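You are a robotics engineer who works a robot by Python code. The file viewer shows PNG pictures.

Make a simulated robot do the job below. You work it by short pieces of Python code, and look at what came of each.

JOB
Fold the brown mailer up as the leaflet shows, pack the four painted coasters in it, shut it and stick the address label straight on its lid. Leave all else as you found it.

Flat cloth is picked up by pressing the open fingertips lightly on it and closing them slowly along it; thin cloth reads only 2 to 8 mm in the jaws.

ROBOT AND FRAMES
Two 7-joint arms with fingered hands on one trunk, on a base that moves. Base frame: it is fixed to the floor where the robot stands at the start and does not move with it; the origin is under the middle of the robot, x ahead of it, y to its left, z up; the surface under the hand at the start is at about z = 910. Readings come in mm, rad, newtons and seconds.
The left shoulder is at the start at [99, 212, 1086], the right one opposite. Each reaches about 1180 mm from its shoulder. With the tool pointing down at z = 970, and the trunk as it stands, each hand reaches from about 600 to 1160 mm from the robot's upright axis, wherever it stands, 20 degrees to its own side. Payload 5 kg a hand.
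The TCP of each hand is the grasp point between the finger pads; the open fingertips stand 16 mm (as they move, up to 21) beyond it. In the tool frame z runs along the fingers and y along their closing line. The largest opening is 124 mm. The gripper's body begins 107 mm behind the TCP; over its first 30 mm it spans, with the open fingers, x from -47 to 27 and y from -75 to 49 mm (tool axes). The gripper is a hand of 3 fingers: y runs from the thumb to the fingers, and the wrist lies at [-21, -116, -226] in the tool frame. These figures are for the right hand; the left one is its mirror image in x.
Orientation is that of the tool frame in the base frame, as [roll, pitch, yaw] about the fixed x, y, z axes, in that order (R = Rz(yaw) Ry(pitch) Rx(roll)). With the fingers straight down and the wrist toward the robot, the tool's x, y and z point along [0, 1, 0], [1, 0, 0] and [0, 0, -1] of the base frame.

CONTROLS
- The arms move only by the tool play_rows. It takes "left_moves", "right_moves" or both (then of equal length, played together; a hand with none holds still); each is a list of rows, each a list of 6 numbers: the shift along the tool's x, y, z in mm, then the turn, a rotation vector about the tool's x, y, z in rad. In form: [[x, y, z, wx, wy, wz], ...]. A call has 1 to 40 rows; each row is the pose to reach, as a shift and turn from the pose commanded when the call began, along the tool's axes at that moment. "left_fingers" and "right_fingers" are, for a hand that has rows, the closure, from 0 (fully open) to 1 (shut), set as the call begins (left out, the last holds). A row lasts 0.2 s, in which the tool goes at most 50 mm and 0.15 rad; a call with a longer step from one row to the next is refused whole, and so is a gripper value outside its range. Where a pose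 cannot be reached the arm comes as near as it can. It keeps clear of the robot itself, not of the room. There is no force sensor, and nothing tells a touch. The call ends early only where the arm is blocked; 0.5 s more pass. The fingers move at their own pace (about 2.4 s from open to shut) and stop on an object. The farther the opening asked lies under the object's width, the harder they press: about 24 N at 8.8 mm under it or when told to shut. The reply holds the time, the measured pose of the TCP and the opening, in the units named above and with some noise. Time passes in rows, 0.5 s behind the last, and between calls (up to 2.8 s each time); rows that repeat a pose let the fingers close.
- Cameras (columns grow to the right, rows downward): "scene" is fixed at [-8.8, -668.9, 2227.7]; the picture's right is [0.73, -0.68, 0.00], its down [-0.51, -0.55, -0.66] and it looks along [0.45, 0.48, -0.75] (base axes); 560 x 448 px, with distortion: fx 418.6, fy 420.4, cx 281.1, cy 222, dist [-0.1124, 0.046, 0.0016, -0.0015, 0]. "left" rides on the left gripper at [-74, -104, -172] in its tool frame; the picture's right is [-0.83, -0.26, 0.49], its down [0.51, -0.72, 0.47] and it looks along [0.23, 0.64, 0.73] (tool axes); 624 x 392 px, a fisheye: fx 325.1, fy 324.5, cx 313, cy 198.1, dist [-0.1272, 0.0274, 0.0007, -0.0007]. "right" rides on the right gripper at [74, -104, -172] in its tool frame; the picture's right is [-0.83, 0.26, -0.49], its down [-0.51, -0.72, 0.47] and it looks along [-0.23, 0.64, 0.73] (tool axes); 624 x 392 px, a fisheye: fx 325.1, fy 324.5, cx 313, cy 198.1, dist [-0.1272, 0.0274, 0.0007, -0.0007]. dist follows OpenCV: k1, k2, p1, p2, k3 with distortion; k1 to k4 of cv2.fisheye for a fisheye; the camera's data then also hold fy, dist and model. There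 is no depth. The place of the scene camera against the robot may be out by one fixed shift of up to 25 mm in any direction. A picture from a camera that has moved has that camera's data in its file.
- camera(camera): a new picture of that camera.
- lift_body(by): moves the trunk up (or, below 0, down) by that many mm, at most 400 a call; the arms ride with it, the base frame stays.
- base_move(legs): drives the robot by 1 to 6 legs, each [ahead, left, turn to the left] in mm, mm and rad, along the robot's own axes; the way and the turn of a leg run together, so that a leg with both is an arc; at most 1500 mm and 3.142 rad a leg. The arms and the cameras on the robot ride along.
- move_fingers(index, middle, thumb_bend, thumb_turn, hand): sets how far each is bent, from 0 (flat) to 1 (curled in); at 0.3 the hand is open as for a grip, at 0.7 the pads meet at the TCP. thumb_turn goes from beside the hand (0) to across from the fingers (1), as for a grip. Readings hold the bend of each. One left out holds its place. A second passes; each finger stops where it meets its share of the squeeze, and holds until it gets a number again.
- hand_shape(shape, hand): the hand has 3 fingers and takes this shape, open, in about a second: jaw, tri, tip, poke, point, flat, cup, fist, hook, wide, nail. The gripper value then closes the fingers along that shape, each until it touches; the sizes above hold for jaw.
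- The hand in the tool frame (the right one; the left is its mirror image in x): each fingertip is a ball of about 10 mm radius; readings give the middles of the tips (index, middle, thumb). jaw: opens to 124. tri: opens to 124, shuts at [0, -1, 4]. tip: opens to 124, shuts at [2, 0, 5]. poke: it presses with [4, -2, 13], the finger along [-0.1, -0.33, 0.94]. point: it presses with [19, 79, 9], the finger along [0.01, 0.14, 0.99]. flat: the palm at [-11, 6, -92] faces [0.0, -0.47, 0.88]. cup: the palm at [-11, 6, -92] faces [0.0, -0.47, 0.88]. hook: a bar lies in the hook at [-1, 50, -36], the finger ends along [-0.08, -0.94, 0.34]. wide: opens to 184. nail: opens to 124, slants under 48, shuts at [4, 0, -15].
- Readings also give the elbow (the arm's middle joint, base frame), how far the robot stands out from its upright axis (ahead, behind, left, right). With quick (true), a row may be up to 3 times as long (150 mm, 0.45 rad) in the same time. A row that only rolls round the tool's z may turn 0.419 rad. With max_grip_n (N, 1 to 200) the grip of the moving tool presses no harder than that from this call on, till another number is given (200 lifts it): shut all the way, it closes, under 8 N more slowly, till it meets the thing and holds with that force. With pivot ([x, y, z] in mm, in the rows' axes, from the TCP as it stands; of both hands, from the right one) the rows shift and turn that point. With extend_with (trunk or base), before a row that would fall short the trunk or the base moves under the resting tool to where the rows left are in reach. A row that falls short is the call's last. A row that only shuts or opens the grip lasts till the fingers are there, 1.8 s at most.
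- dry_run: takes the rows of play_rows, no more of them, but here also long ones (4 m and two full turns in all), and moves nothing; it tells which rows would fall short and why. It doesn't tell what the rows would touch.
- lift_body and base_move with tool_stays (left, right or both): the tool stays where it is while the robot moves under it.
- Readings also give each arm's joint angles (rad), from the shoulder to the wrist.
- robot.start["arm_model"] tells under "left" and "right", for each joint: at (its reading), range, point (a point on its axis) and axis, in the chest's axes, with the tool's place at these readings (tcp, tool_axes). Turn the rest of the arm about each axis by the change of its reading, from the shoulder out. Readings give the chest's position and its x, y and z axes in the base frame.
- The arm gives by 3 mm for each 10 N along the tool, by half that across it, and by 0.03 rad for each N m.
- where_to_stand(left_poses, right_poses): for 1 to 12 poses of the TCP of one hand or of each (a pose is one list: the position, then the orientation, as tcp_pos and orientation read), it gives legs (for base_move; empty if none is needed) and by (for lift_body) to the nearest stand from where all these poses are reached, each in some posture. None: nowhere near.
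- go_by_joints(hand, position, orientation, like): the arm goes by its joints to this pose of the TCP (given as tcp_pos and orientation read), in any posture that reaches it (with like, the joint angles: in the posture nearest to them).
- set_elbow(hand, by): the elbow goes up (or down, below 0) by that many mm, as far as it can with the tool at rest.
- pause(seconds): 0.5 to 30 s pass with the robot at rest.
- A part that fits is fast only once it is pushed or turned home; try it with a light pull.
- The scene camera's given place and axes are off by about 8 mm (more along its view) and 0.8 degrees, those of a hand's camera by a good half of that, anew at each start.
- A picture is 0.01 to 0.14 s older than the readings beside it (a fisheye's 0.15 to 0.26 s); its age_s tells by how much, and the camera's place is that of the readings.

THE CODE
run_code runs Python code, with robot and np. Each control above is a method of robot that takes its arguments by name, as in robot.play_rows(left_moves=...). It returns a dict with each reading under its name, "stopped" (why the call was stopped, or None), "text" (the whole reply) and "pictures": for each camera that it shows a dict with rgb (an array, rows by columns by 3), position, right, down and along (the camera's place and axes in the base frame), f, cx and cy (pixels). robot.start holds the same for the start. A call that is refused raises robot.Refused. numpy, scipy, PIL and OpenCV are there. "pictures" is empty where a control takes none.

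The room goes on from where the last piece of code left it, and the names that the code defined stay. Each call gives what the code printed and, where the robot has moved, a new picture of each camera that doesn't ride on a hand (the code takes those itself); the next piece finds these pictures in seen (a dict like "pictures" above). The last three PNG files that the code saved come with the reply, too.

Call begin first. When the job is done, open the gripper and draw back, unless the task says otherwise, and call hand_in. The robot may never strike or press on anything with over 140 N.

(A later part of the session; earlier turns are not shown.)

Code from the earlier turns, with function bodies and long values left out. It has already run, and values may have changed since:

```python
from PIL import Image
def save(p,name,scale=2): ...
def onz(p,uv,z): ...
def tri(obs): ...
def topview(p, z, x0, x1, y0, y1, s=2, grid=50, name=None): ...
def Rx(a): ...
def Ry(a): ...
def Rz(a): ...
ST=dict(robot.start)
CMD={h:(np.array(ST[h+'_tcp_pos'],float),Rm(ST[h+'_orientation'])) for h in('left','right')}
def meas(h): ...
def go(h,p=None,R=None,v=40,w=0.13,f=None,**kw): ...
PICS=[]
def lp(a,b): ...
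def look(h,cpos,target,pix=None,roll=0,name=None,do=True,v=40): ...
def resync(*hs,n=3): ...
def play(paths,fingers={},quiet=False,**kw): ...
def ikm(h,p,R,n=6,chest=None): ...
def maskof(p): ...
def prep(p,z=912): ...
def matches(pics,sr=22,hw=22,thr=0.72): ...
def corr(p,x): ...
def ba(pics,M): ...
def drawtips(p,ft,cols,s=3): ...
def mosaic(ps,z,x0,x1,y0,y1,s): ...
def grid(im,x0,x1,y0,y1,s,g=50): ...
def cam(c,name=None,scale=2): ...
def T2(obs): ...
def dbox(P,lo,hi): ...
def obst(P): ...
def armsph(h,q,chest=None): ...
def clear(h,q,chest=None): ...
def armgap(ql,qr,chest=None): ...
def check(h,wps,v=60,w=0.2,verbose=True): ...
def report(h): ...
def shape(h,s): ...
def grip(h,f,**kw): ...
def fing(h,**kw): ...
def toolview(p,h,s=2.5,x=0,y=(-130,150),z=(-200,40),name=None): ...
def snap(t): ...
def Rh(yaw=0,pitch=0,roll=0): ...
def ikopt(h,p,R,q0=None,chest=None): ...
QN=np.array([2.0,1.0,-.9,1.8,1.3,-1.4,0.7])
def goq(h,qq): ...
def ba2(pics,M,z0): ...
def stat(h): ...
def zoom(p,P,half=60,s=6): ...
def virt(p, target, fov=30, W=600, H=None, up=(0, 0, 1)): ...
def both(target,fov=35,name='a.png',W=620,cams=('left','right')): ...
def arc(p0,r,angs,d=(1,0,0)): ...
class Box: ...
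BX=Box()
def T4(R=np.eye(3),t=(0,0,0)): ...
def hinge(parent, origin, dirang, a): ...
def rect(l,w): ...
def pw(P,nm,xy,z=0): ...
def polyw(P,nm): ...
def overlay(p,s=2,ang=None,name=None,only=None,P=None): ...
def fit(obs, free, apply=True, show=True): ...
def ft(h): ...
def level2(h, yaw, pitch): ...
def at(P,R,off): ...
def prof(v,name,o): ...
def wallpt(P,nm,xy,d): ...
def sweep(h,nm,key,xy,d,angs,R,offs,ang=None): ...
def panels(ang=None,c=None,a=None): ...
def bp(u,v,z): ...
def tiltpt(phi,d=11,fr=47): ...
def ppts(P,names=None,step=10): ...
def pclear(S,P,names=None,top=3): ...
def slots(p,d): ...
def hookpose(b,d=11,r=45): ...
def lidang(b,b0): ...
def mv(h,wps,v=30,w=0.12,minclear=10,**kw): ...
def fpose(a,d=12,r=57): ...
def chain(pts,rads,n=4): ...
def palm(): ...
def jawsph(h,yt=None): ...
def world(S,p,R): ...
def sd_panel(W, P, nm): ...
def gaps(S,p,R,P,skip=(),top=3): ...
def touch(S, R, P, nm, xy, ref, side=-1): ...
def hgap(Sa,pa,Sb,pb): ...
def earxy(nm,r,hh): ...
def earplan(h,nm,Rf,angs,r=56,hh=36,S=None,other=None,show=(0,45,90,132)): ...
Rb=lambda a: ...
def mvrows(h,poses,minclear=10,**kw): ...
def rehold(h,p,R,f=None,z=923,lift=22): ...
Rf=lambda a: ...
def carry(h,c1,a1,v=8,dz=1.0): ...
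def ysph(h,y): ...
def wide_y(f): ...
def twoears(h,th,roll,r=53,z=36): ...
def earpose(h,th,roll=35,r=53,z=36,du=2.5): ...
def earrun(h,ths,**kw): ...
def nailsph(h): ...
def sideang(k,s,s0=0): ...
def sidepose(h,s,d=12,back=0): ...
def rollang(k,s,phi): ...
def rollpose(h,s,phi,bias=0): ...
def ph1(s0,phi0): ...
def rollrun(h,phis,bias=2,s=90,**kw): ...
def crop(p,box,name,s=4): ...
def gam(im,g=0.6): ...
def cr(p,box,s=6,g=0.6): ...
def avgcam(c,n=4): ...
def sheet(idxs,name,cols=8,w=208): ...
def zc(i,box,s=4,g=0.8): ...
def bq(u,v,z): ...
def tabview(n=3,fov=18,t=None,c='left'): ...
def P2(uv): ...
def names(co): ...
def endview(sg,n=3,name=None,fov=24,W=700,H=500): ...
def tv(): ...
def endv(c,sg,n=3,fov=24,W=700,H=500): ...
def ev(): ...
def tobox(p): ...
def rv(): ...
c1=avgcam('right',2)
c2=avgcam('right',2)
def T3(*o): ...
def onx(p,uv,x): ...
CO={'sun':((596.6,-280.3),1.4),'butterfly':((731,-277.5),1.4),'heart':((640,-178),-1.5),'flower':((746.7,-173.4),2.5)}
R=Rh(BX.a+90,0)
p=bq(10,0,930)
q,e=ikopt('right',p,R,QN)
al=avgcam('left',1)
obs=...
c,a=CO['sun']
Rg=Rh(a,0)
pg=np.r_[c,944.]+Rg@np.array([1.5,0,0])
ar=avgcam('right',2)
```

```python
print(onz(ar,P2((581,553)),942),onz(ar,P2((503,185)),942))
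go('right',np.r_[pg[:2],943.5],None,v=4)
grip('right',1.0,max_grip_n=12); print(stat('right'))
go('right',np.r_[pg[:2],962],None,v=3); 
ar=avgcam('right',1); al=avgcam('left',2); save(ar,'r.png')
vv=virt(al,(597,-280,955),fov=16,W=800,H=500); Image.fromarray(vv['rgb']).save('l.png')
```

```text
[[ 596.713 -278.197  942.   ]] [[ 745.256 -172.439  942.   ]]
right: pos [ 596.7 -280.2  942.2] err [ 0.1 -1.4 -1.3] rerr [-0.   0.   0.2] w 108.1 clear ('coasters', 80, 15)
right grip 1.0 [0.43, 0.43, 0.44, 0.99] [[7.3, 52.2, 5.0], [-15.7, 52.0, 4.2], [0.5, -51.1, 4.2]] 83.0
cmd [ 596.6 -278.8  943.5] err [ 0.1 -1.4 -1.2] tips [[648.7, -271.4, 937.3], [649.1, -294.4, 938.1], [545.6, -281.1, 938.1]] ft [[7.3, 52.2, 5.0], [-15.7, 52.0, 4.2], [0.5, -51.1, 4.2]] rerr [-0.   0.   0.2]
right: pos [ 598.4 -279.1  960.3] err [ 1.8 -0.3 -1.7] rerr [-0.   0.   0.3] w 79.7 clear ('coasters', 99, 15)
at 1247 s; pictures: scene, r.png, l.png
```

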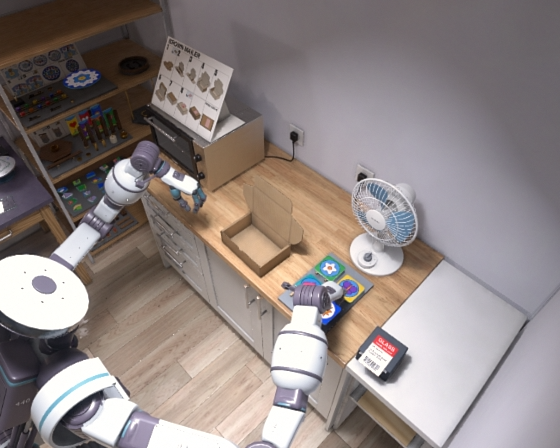

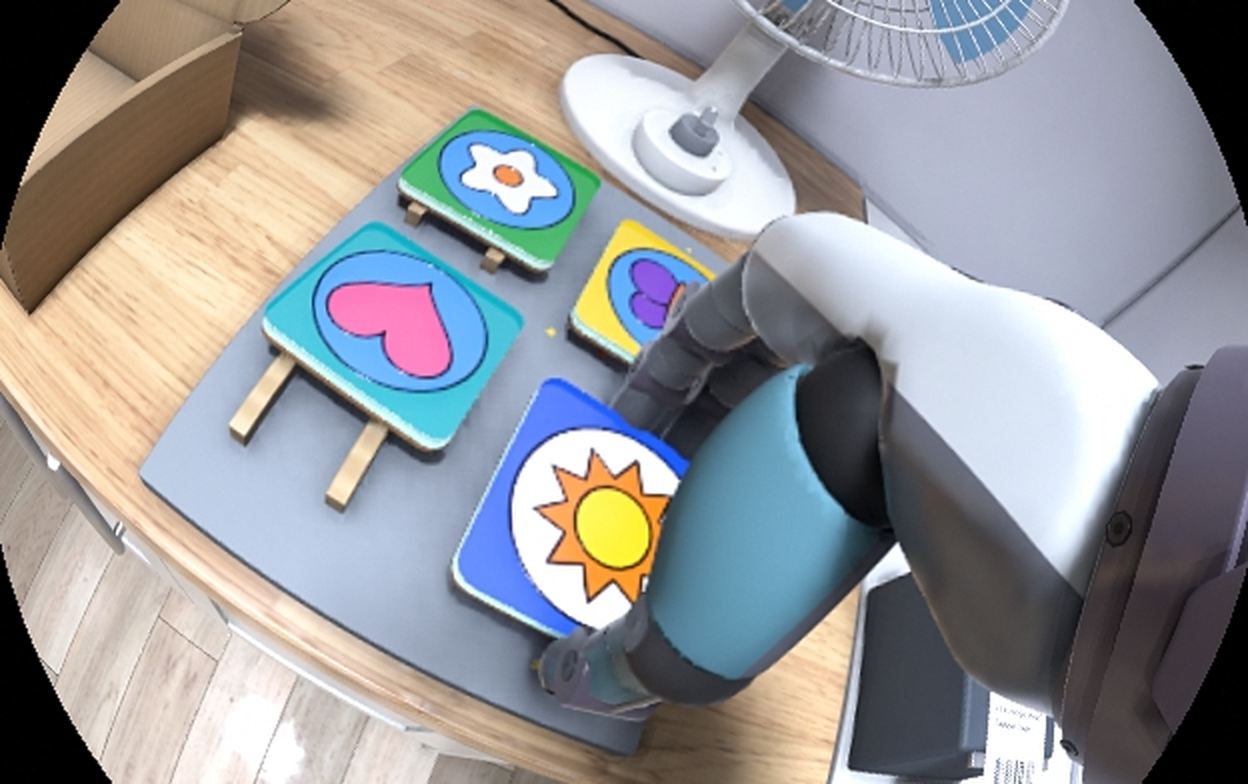

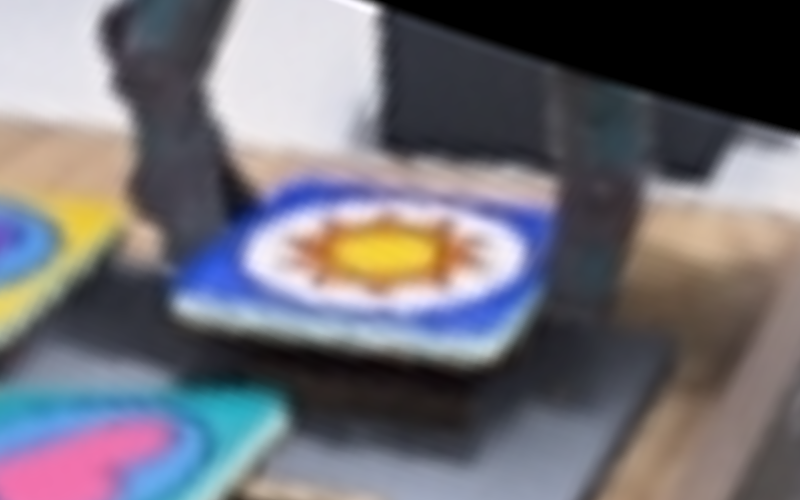

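```python
Rp=Rh(BX.a+90,0); pp=bq(-1.5,0,0)
mv('right',[(np.r_[pg[:2],1025],Rg)],v=12,quiet=True)
mv('right',[(np.array([600,-90,1030.]),Rh(60,0)),(np.r_[pp[:2]-[8,0],1025],Rp)],v=18,w=0.1)
print(gaps(ysph('right',52),np.r_[pp[:2],1025],Rp,panels(),top=3))
mv('right',[(np.r_[pp[:2],985],Rp),(np.r_[pp[:2],945],Rp)],v=8)
al=avgcam('left',1); ar=avgcam('right',1); save(al,'l.png'); overlay(ar,name='r.png',only=['base'])
```

```text
right: pos [ 613.3  101.9 1022.2] err [ 0.1 -1.8 -2.8] rerr [-0.3 -0.1  0.1] w 79.7 clear ('coasters', 172, 8)
[(47, 'tuck', 54), (58, 'iL', 25), (58, 'lid', 25)]
right: pos [621.2 101.4 944.2] err [-0.  -2.3 -0.8] rerr [-0.3 -0.1  0.1] w 80.9 clear ('coasters', 110, 8)
at 1256 s; pictures: scene, l.png, r.png
```

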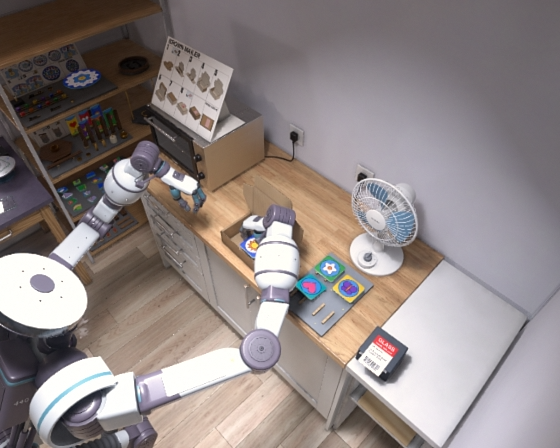

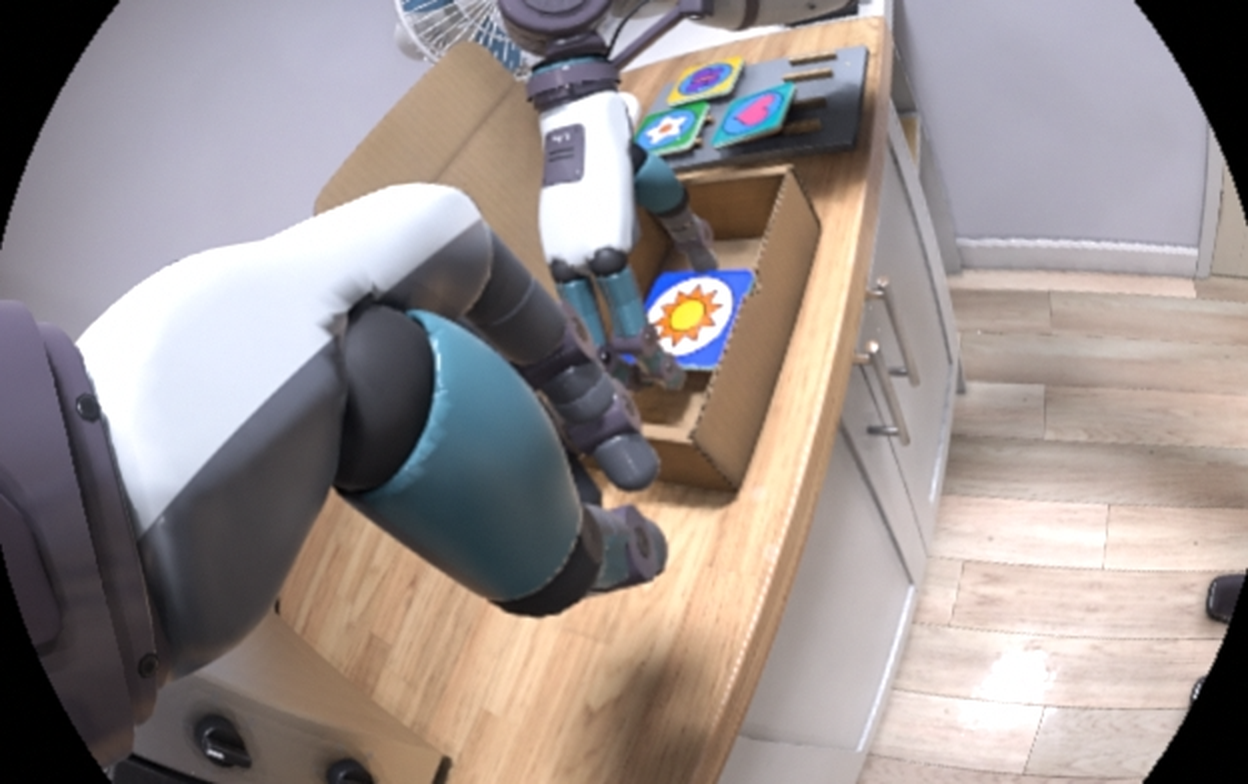

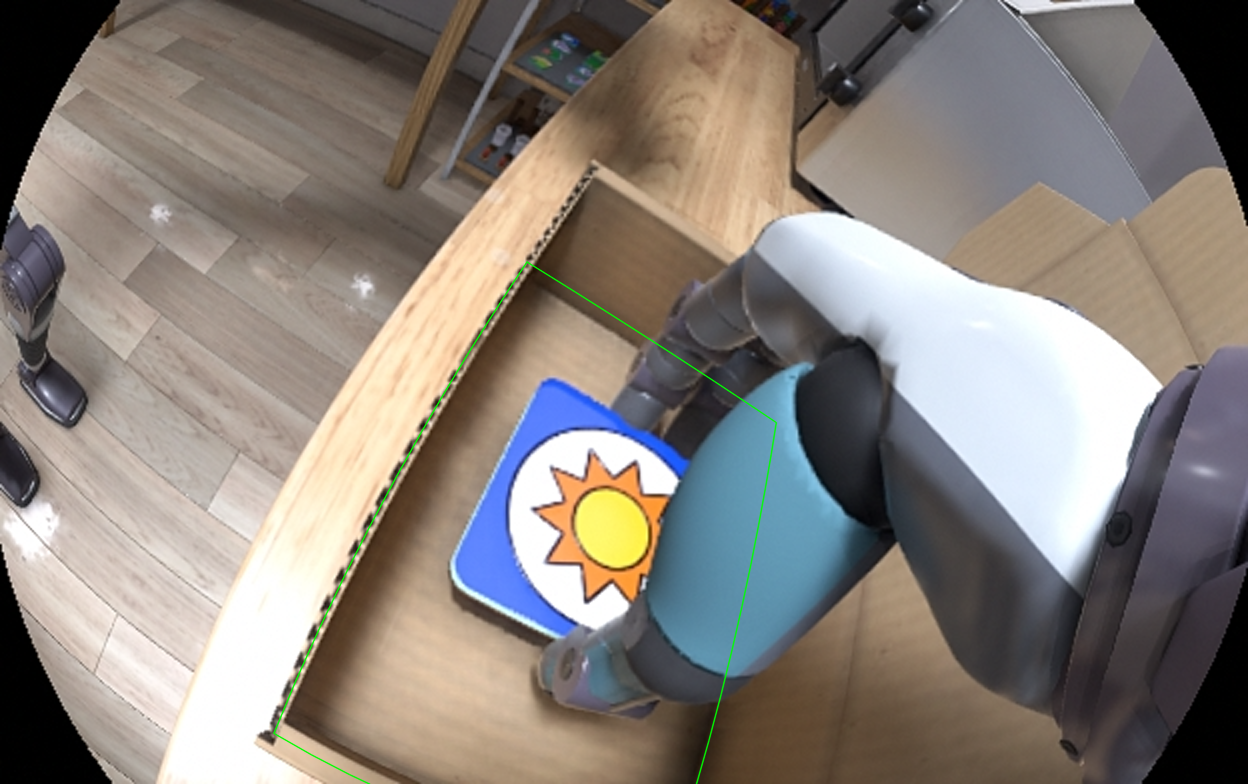

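```python
go('right',np.r_[pp[:2]+[0,1],930.5],None,v=3)
grip('right',1.0,max_grip_n=2)
grip('right',0.2,max_grip_n=12)
go('right',np.r_[pp[:2]+[0,1],950],None,v=5,quiet=True)
ar=avgcam('right',1); save(ar,'r0.png')
mv('right',[(np.r_[pp[:2]-[4,0],1025],Rp)],v=12,quiet=True)
def above(nm,yaw=0,f=0.14):
    c,a=CO[nm]; Rg=Rh(a+yaw,0); pg=np.r_[c,944.]+Rg@np.array([1.5,0,0])
    mv('right',[(np.array([610,-90,1030.]),Rh(60,0)),(pg+[0,0,70],Rg)],v=25,f=f,quiet=True); mv('right',[(pg+[0,0,24],Rg)],v=10)
    return pg,Rg
pg,Rg=above('butterfly')
ar=avgcam('right',2); save(ar,'r.png')
```

```text
right: pos [623.5 102.1 930.7] err [ 2.3 -2.6  0.2] rerr [-0.3 -0.1  0.1] w 80.9 clear ('coasters', 100, 8)
right grip 1.0 [0.43, 0.43, 0.44, 0.99] [[9.8, 51.9, 5.1], [-15.0, 51.1, 5.1], [0.2, -51.4, 3.9]] 81.2
right grip 0.2 [0.38, 0.38, 0.38, 0.98] [[10.1, 59.1, 4.4], [-14.9, 58.7, 3.5], [0.4, -61.0, 4.5]] 98.4
right: pos [ 732.  -276.8  969.5] err [ 1.  -0.8  1.5] rerr [-0.1 -0.3  0.3] w 105.8 clear ('fan', 92, 15)
at 1268 s; pictures: scene, r0.png, r.png
```

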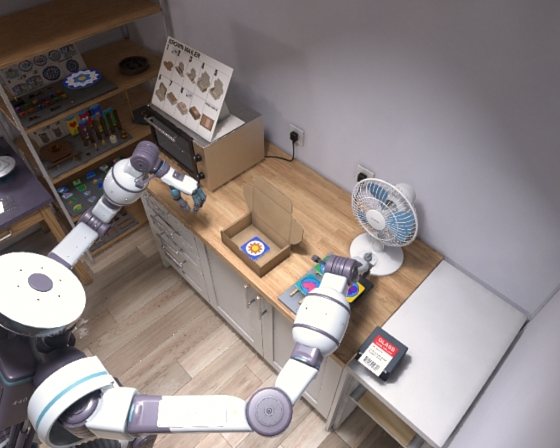

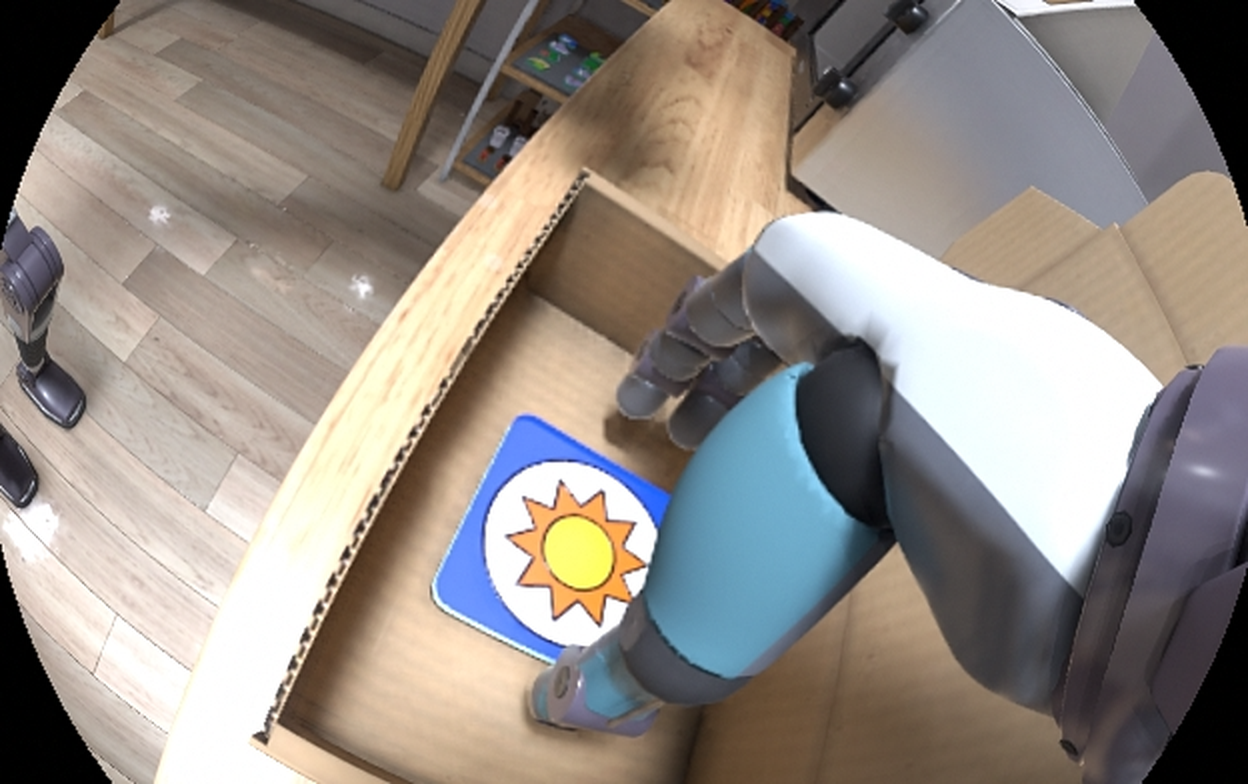

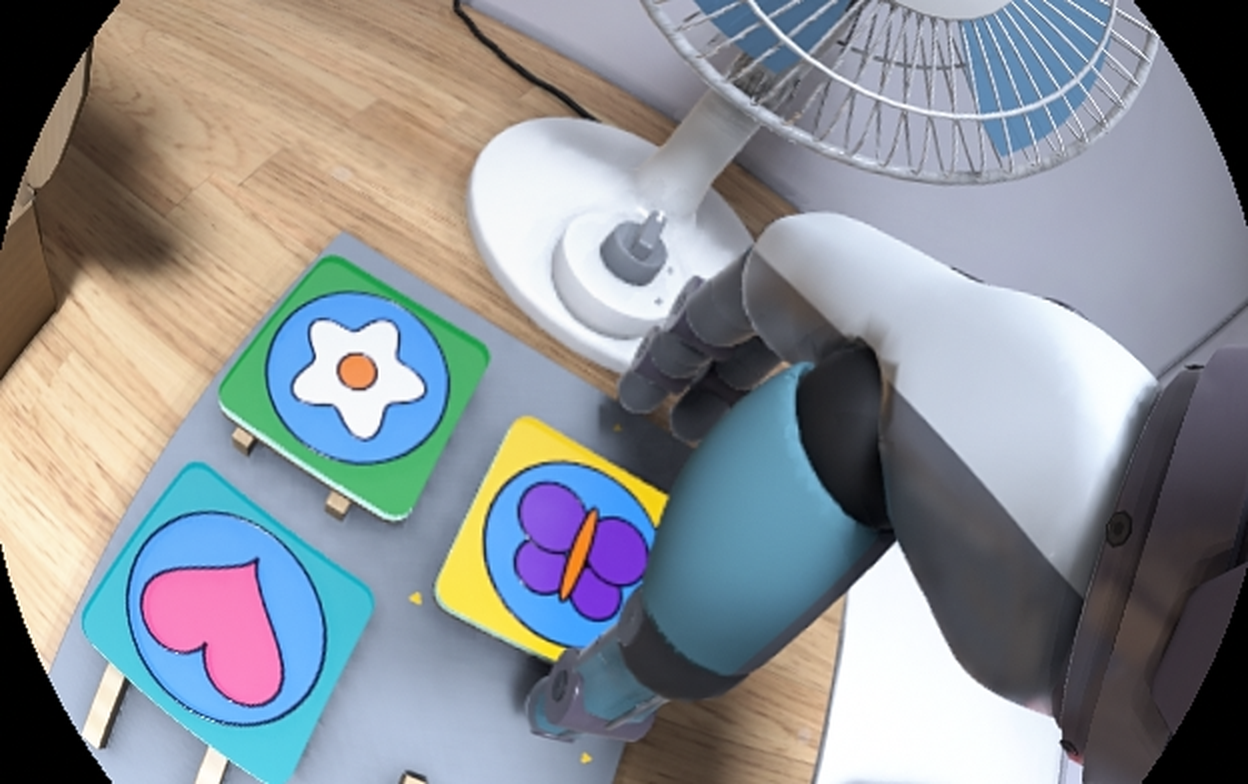

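```python
def pick(pg,Rg,z=943.3):
    go('right',np.r_[pg[:2],z],None,v=4)
    grip('right',1.0,max_grip_n=12); zt=meas('right')[0][2]; w=ST['right_gripper_width']
    if not 74<w<92: raise RuntimeError('bad grip')
    go('right',np.r_[pg[:2],z+20],None,v=3,quiet=True); mv('right',[(np.r_[pg[:2]-[10,0],1025],Rg)],v=12)
    return zt
def tobox_(z):
    mv('right',[(np.array([605,-90,1030.]),Rh(60,0)),(np.r_[pp[:2]-[8,0],1025],Rp)],v=18,w=0.1,quiet=True)
    mv('right',[(np.r_[pp[:2]+[0,1],985],Rp),(np.r_[pp[:2]+[0,1],z],Rp)],v=8)
zt=pick(pg,Rg); print(zt)
tobox_(942)
ar=avgcam('right',1); save(ar,'r.png'); al=avgcam('left',2); Image.fromarray(zc(al,(290,100,420,230),6)).save('l.png')
```

```text
right: pos [ 731.7 -276.3  943.1] err [ 0.7 -0.3 -0.2] rerr [-0.1 -0.3  0.3] w 105.8 clear ('coasters', 81, 15)
right grip 1.0 [0.45, 0.44, 0.44, 0.99] [[9.3, 49.9, 5.3], [-15.3, 48.8, 4.9], [-0.3, -52.4, 4.1]] 79.9
right: pos [ 722.2 -277.2 1023.7] err [ 1.2 -1.2 -1.3] rerr [-0.1 -0.3  0.3] w 79.8 clear ('fan', 99, 15)
943.1
right: pos [622.5 103.4 940.6] err [ 1.3 -1.3 -1.4] rerr [0.  0.1 0.3] w 79.9 clear ('coasters', 106, 8)
at 1283 s; pictures: scene, r.png, l.png
```

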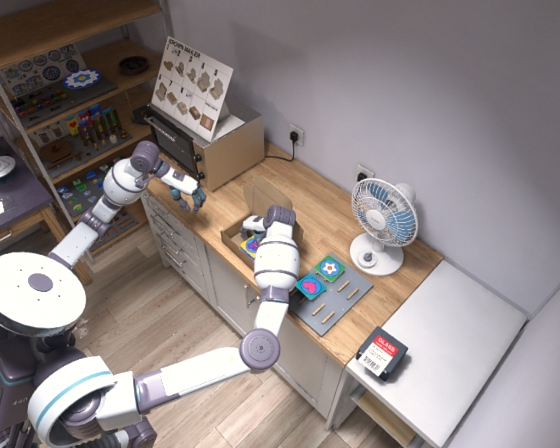

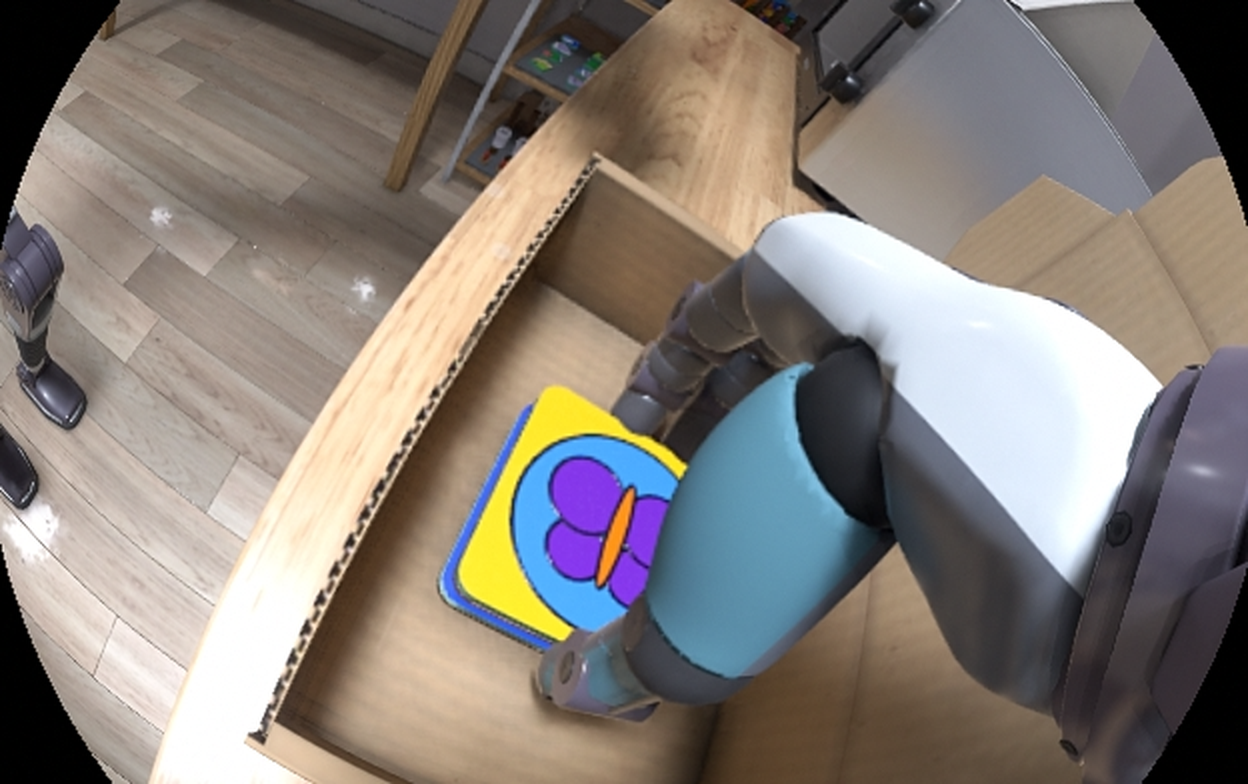

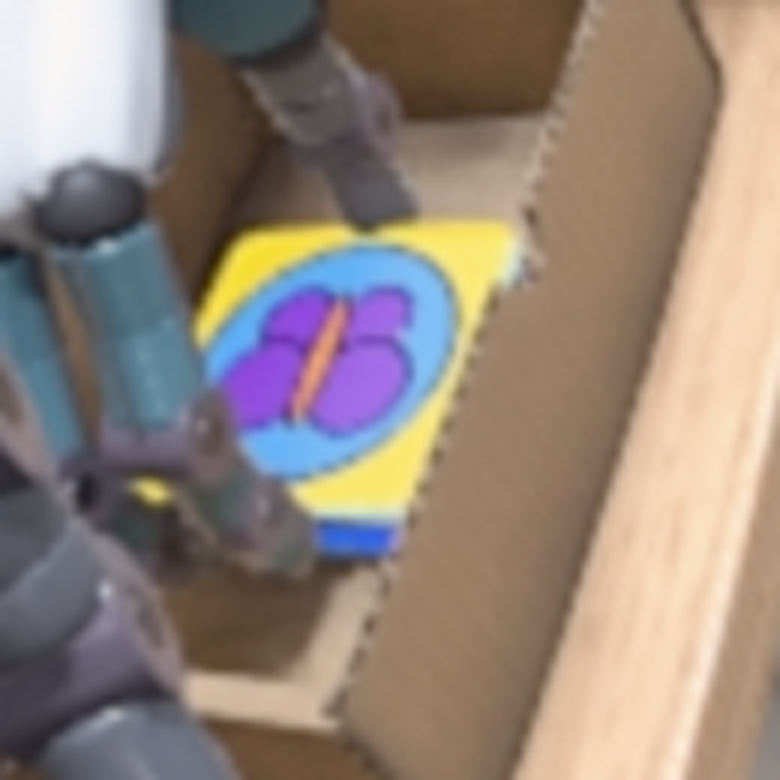

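```python
def drop(z):
    go('right',np.r_[pp[:2]+[0,1],z],None,v=2)
    grip('right',0.2,max_grip_n=12)
    go('right',np.r_[pp[:2]+[0,1],z+20],None,v=4,quiet=True)
    a=avgcam('right',1); mv('right',[(np.r_[pp[:2]-[4,0],1025],Rp)],v=12,quiet=True); return a
a=drop(932.3); save(a,'r.png')
rs=[(i,p['position'].round()) for i,p in enumerate(PICS) if p['cam']=='right'][-14:]; print(rs)
```

```text
right: pos [622.8 104.1 932.3] err [ 1.6 -0.6  0. ] rerr [0.1 0.1 0.3] w 80.3 clear ('coasters', 101, 8)
right grip 0.2 [0.38, 0.38, 0.38, 0.98] [[8.1, 60.5, 5.2], [-16.0, 58.7, 5.4], [0.1, -60.5, 2.8]] 98.2
[(453, array([ 440., -234.,  997.])), (454, array([ 440., -234.,  997.])), (455, array([ 440., -234.,  997.])), (456, array([ 494., -150., 1213.])), (457, array([ 494., -150., 1213.])), (459, array([ 494., -216., 1139.])), (460, array([ 494., -216., 1139.])), (461, array([ 494., -215., 1135.])), (465, array([ 553.,   -1., 1117.])), (466, array([ 554.,    1., 1123.])), (467, array([ 627., -213., 1143.])), (468, array([ 627., -213., 1143.])), (469, array([ 554.,   -1., 1114.])), (472, array([ 555.,   -2., 1125.]))]
at 1289 s; pictures: scene, r.png
```

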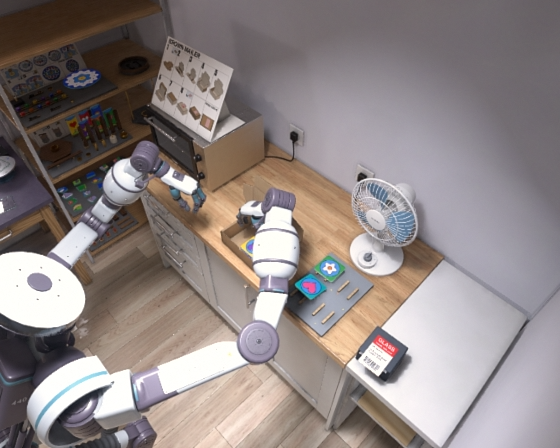

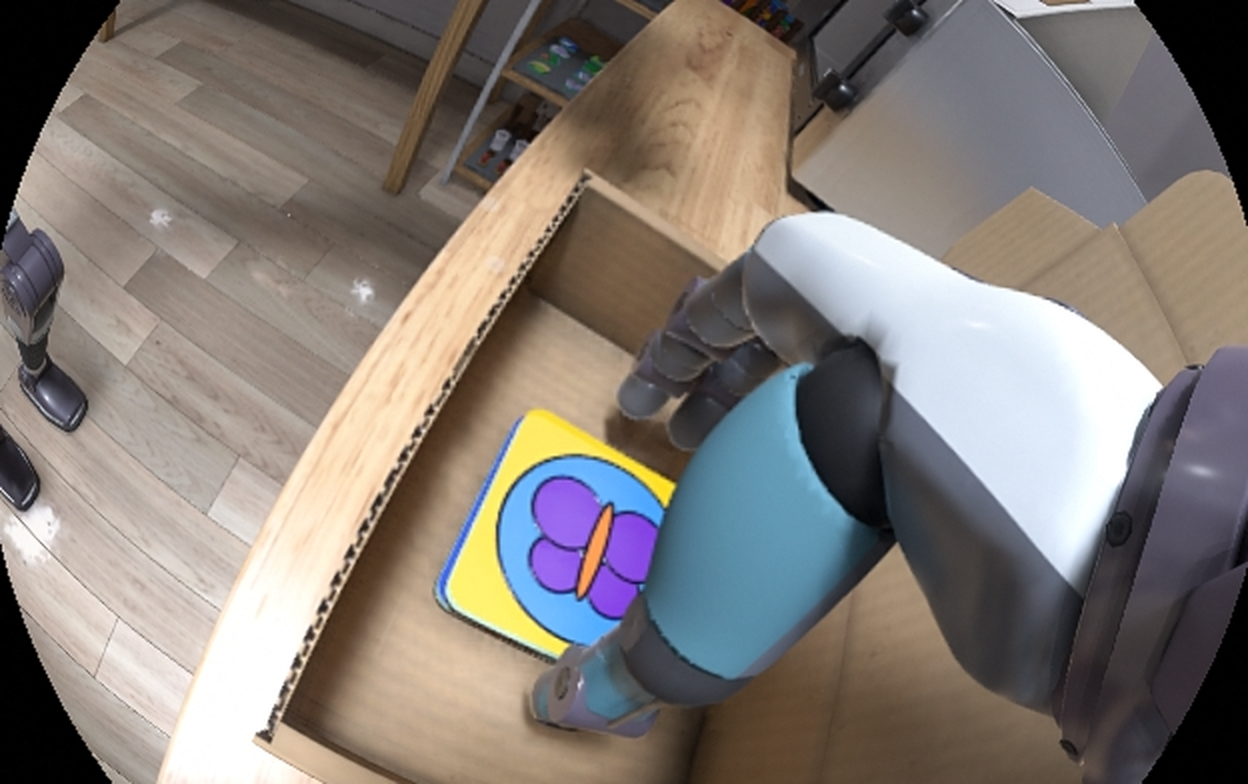

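```python
import inspect
print(CO)
print(len(PICS))
stat('right');stat('left')
```

```text
{'sun': ((596.6, -280.3), 1.4), 'butterfly': ((731, -277.5), 1.4), 'heart': ((640, -178), -1.5), 'flower': ((746.7, -173.4), 2.5)}
473
at 1289 s; pictures: none, as the robot has not moved
```

```python
print(T3((c1,(286,513)),(PICS[467],(255,559)),(PICS[459],(427,293))))
print(T3((c1,(280,584)),(PICS[467],(205,644)),(PICS[459],(381,344))))
print(CMD['right'], pp, Rp)
```

```text
(array([ 669. , -177.4,  930.4]), array([1.4, 0.6, 0.8]))
(array([ 631. , -176.1,  934.6]), array([1.6, 0.5, 1.1]))
(array([ 617.25 ,  103.748, 1025.   ]), array([[-1.   ,  0.002,  0.   ],
       [ 0.002,  1.   ,  0.   ],
       [ 0.   ,  0.   , -1.   ]])) [621.25  103.748   0.   ] [[-1.     0.002  0.   ]
 [ 0.002  1.     0.   ]
 [ 0.     0.    -1.   ]]
at 1289 s; pictures: none, as the robot has not moved
```

```python
c,a=CO['heart']; Rg=Rh(a+90,0); pg=np.r_[c,944.]+Rg@np.array([1.5,0,0])
mv('right',[(np.array([610,-90,1030.]),Rh(75,0)),(pg+[0,0,70],Rg)],v=25,f=0.14,quiet=True)
h1=avgcam('right',2); save(h1,'a.png')
mv('right',[(pg+[0,0,28],Rg)],v=10)
h2=avgcam('right',2); save(h2,'b.png')
topview(h2,938,560,800,-290,-90,s=4,grid=20,name='c.png')
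print(stat('right'))
```

```text
right: pos [ 640.7 -179.6  971.9] err [ 2.2 -1.6 -0.1] rerr [-0.1  0.2 -0. ] w 105.5 clear ('coasters', 110, 15)
cmd [ 638.5 -178.   972. ] err [ 2.2 -1.6 -0.1] tips [[634.4, -115.8, 966.4], [658.5, -117.4, 966.6], [638.9, -244.4, 969.0]] ft [[8.0, 63.6, 5.4], [-16.2, 62.7, 5.2], [0.1, -64.8, 3.0]] rerr [-0.1  0.2 -0. ]
at 1294 s; pictures: scene, a.png, b.png, c.png
```

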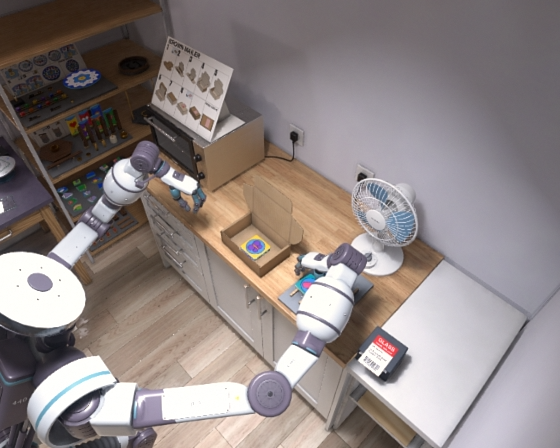

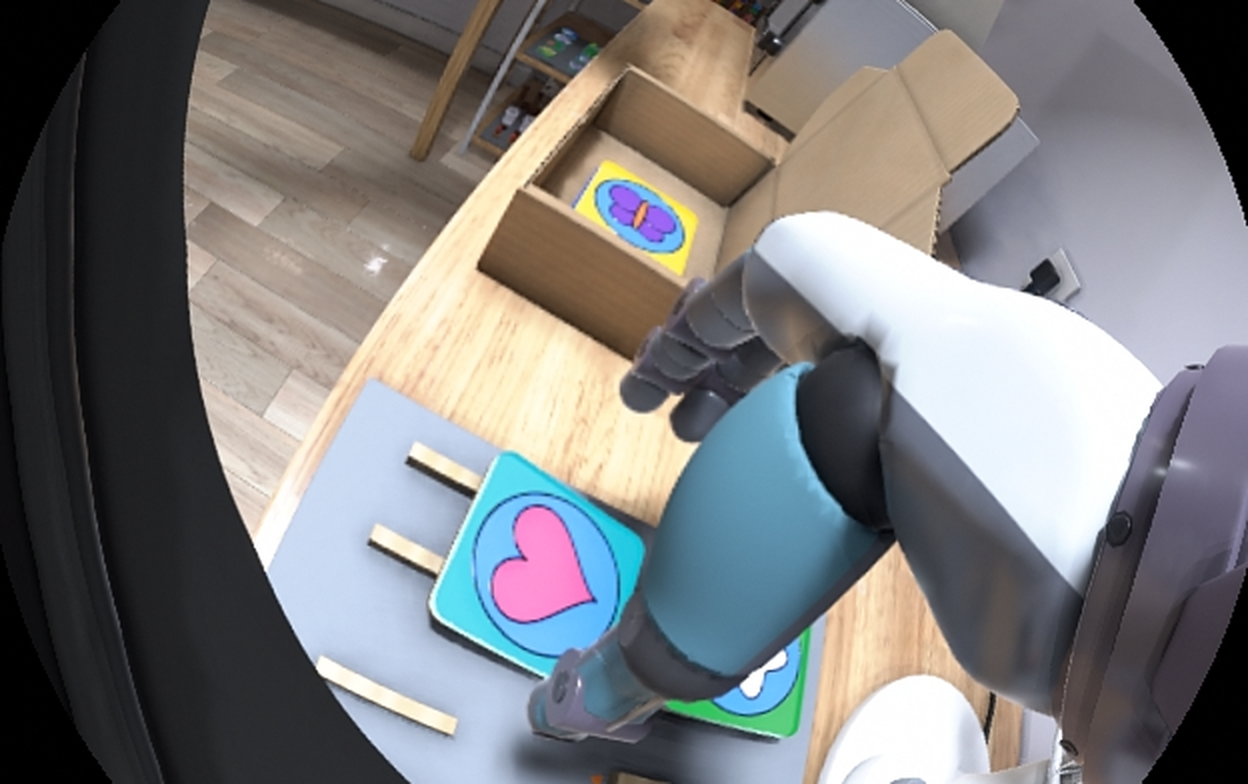

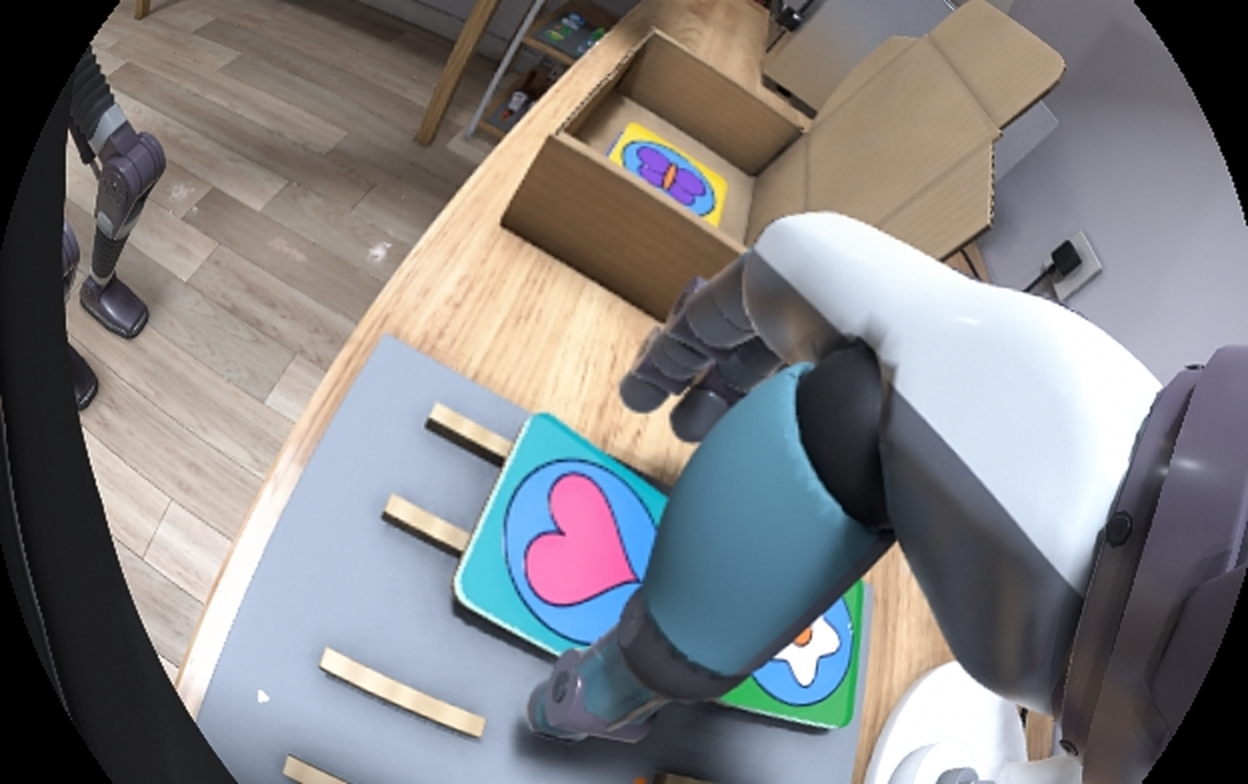

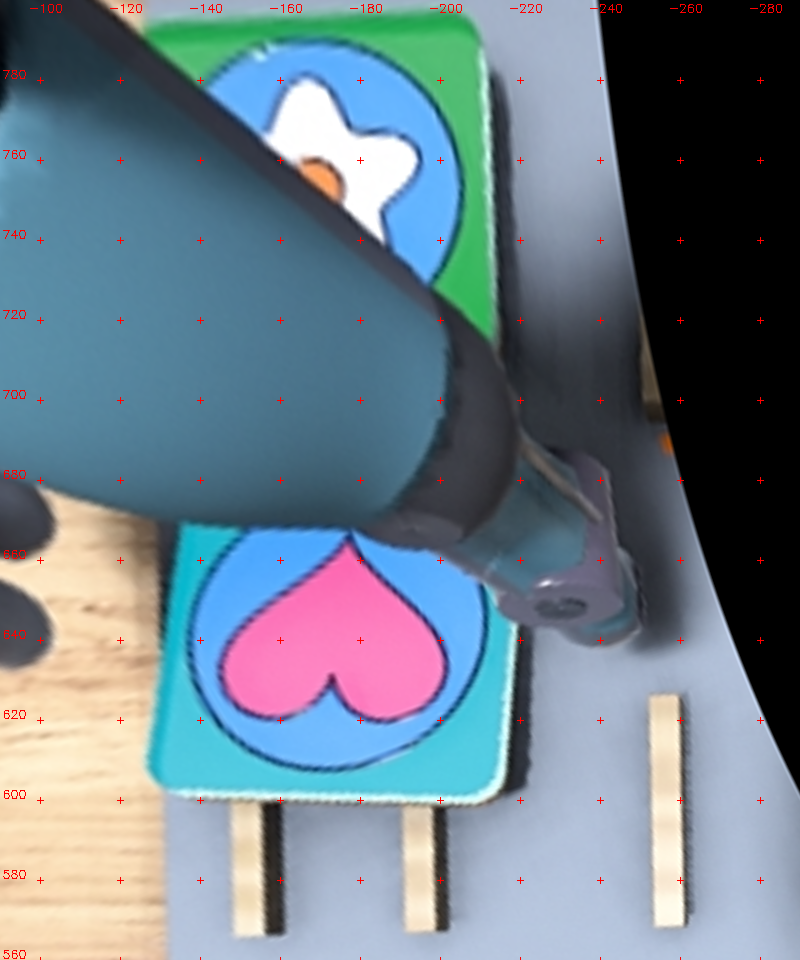

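```python
A=zc(h1,(200,210,340,350),5,1.0); B=zc(h2,(210,195,350,335),5,1.0)
Image.fromarray(np.hstack([A,B])).save('a.png')
C=zc(c1,(90,230,200,340),6,1.0); D=zc(467,(60,250,170,360),6,1.0)
Image.fromarray(np.hstack([C,D])).save('b.png')
print(h1['position'],h2['position'],c1['position'],PICS[467]['position'],PICS[459]['position'])
```

```text
[ 570.465 -283.609 1182.712] [ 568.365 -282.108 1146.709] [ 517.817 -227.823 1188.962] [ 627.433 -212.795 1142.834] [ 493.629 -215.701 1138.72 ]
at 1294 s; pictures: a.png, b.png
```

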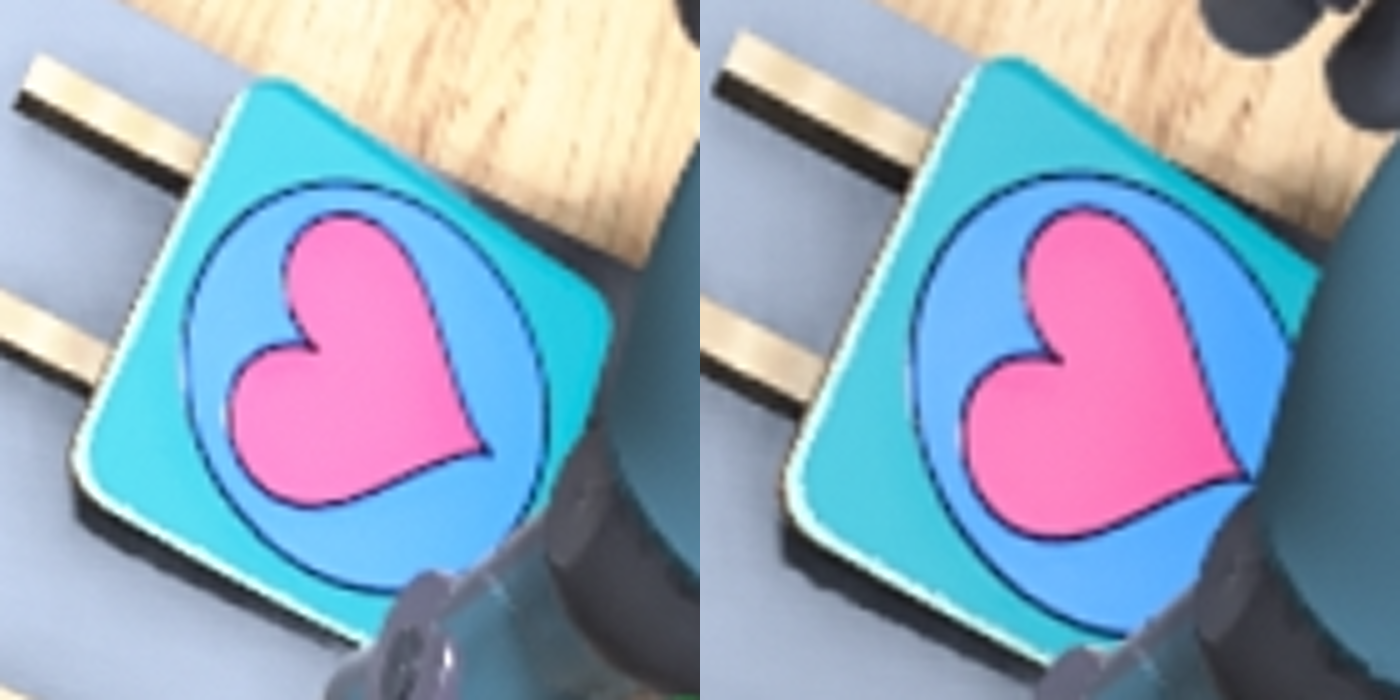

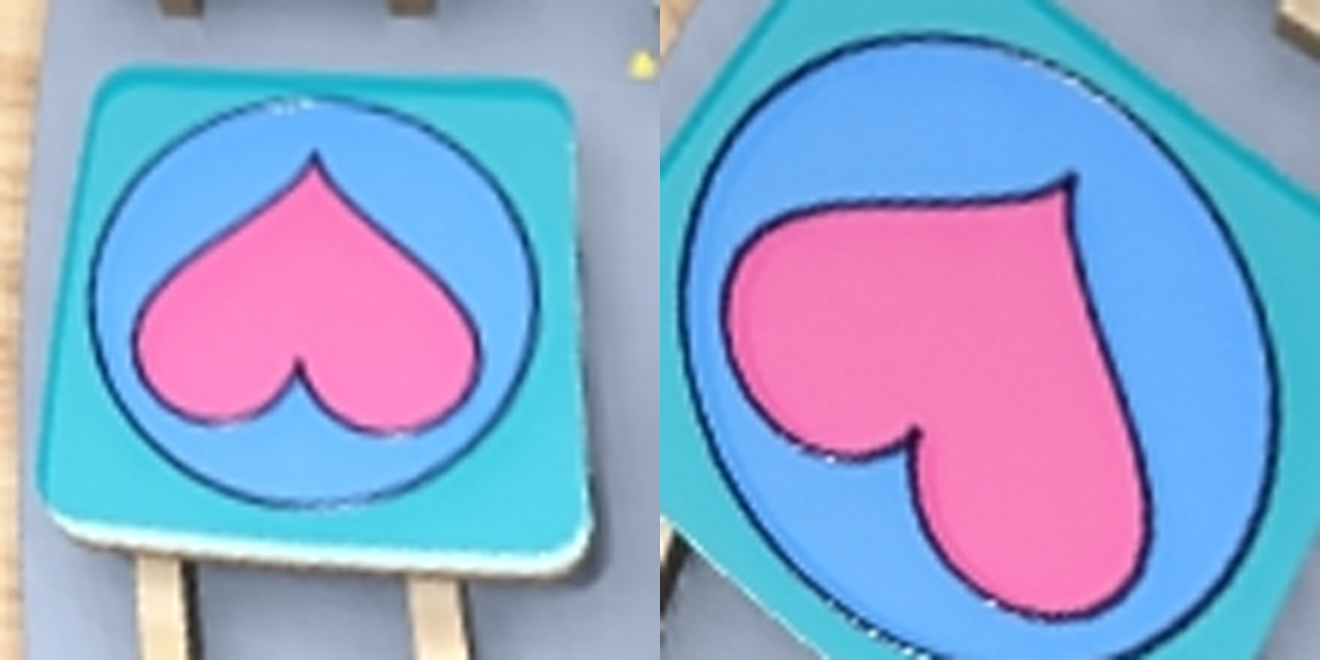

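```python
def ZP(box,s,uv,off=0): return np.array([box[0]+(uv[0]-off+.5)/s-.5, box[1]+(uv[1]+.5)/s-.5])
b1=(200,210);b2=(210,195);b3=(90,230);b4=(60,250)
tip=[(h1,ZP(b1,5,(490,455))),(h2,ZP(b2,5,(1252,479),700)),(c1,ZP(b3,6,(315,152))),(PICS[467],ZP(b4,6,(1074,175),660))]
nt=[(h1,ZP(b1,5,(317,350))),(h2,ZP(b2,5,(1061,361),700)),(c1,ZP(b3,6,(299,359))),(PICS[467],ZP(b4,6,(918,429),660))]
for o in (tip,nt):
    X,r=tri(o); print(X.round(1),np.round(r,1))
    X,r=tri(o[1:]); print('  ',X.round(1),np.round(r,1))
```

```text
[ 667.7 -177.6  936.4] [1.  1.3 2.1 1.7]
   [ 667.9 -177.6  935.4] [1.7 1.7 1.6]
[ 630.5 -176.1  941.5] [1.4 1.3 2.2 1.9]
   [ 630.6 -176.2  940.2] [1.9 1.7 1.7]
at 1294 s; pictures: none, as the robot has not moved
```

```python
Rg=Rx(1.2)@Ry(6)@Rh(88.0,0); pg=np.array([639.5,-176,944.])
mv('right',[(pg+[0,0,22],Rg)],v=8,w=0.05)
go('right',np.r_[pg[:2],941.3],None,v=4); print(stat('right'))
grip('right',1.0,max_grip_n=12); print(stat('right'))
w=ST['right_gripper_width']
h3=avgcam('right',1); save(h3,'a.png')
if 74<w<92:
    go('right',np.r_[pg[:2],962],None,v=3,quiet=True); h4=avgcam('right',1); save(h4,'b.png'); print(ST['right_gripper_width'])
```

```text
right: pos [ 639.6 -177.   963.6] err [ 0.1 -1.  -2.4] rerr [-0.1  0.2 -0.2] w 105.5 clear ('coasters', 100, 15)
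right: pos [ 639.5 -177.3  939.8] err [ 0.  -1.3 -1.5] rerr [-0.2  0.2 -0.2] w 105.5 clear ('coasters', 76, 15)
cmd [ 639.5 -176.   941.3] err [ 0.  -1.3 -1.5] tips [[633.4, -113.4, 936.2], [657.4, -115.1, 933.7], [636.6, -242.0, 936.0]] ft [[8.0, 63.6, 5.4], [-16.2, 62.7, 5.2], [0.1, -64.8, 3.0]] rerr [-0.2  0.2 -0.2]
right grip 1.0 [0.44, 0.43, 0.44, 0.99] [[8.6, 50.5, 4.2], [-16.1, 50.7, 5.0], [-0.3, -51.4, 4.2]] 81.4
cmd [ 639.5 -176.   941.3] err [ 0.1 -1.5 -1.1] tips [[632.4, -126.7, 937.6], [656.9, -127.3, 934.1], [637.6, -228.8, 935.3]] ft [[8.6, 50.5, 4.2], [-16.1, 50.7, 5.0], [-0.3, -51.4, 4.2]] rerr [-0.3  0.1 -0.1]
81.5
at 1300 s; pictures: scene, a.png, b.png
```

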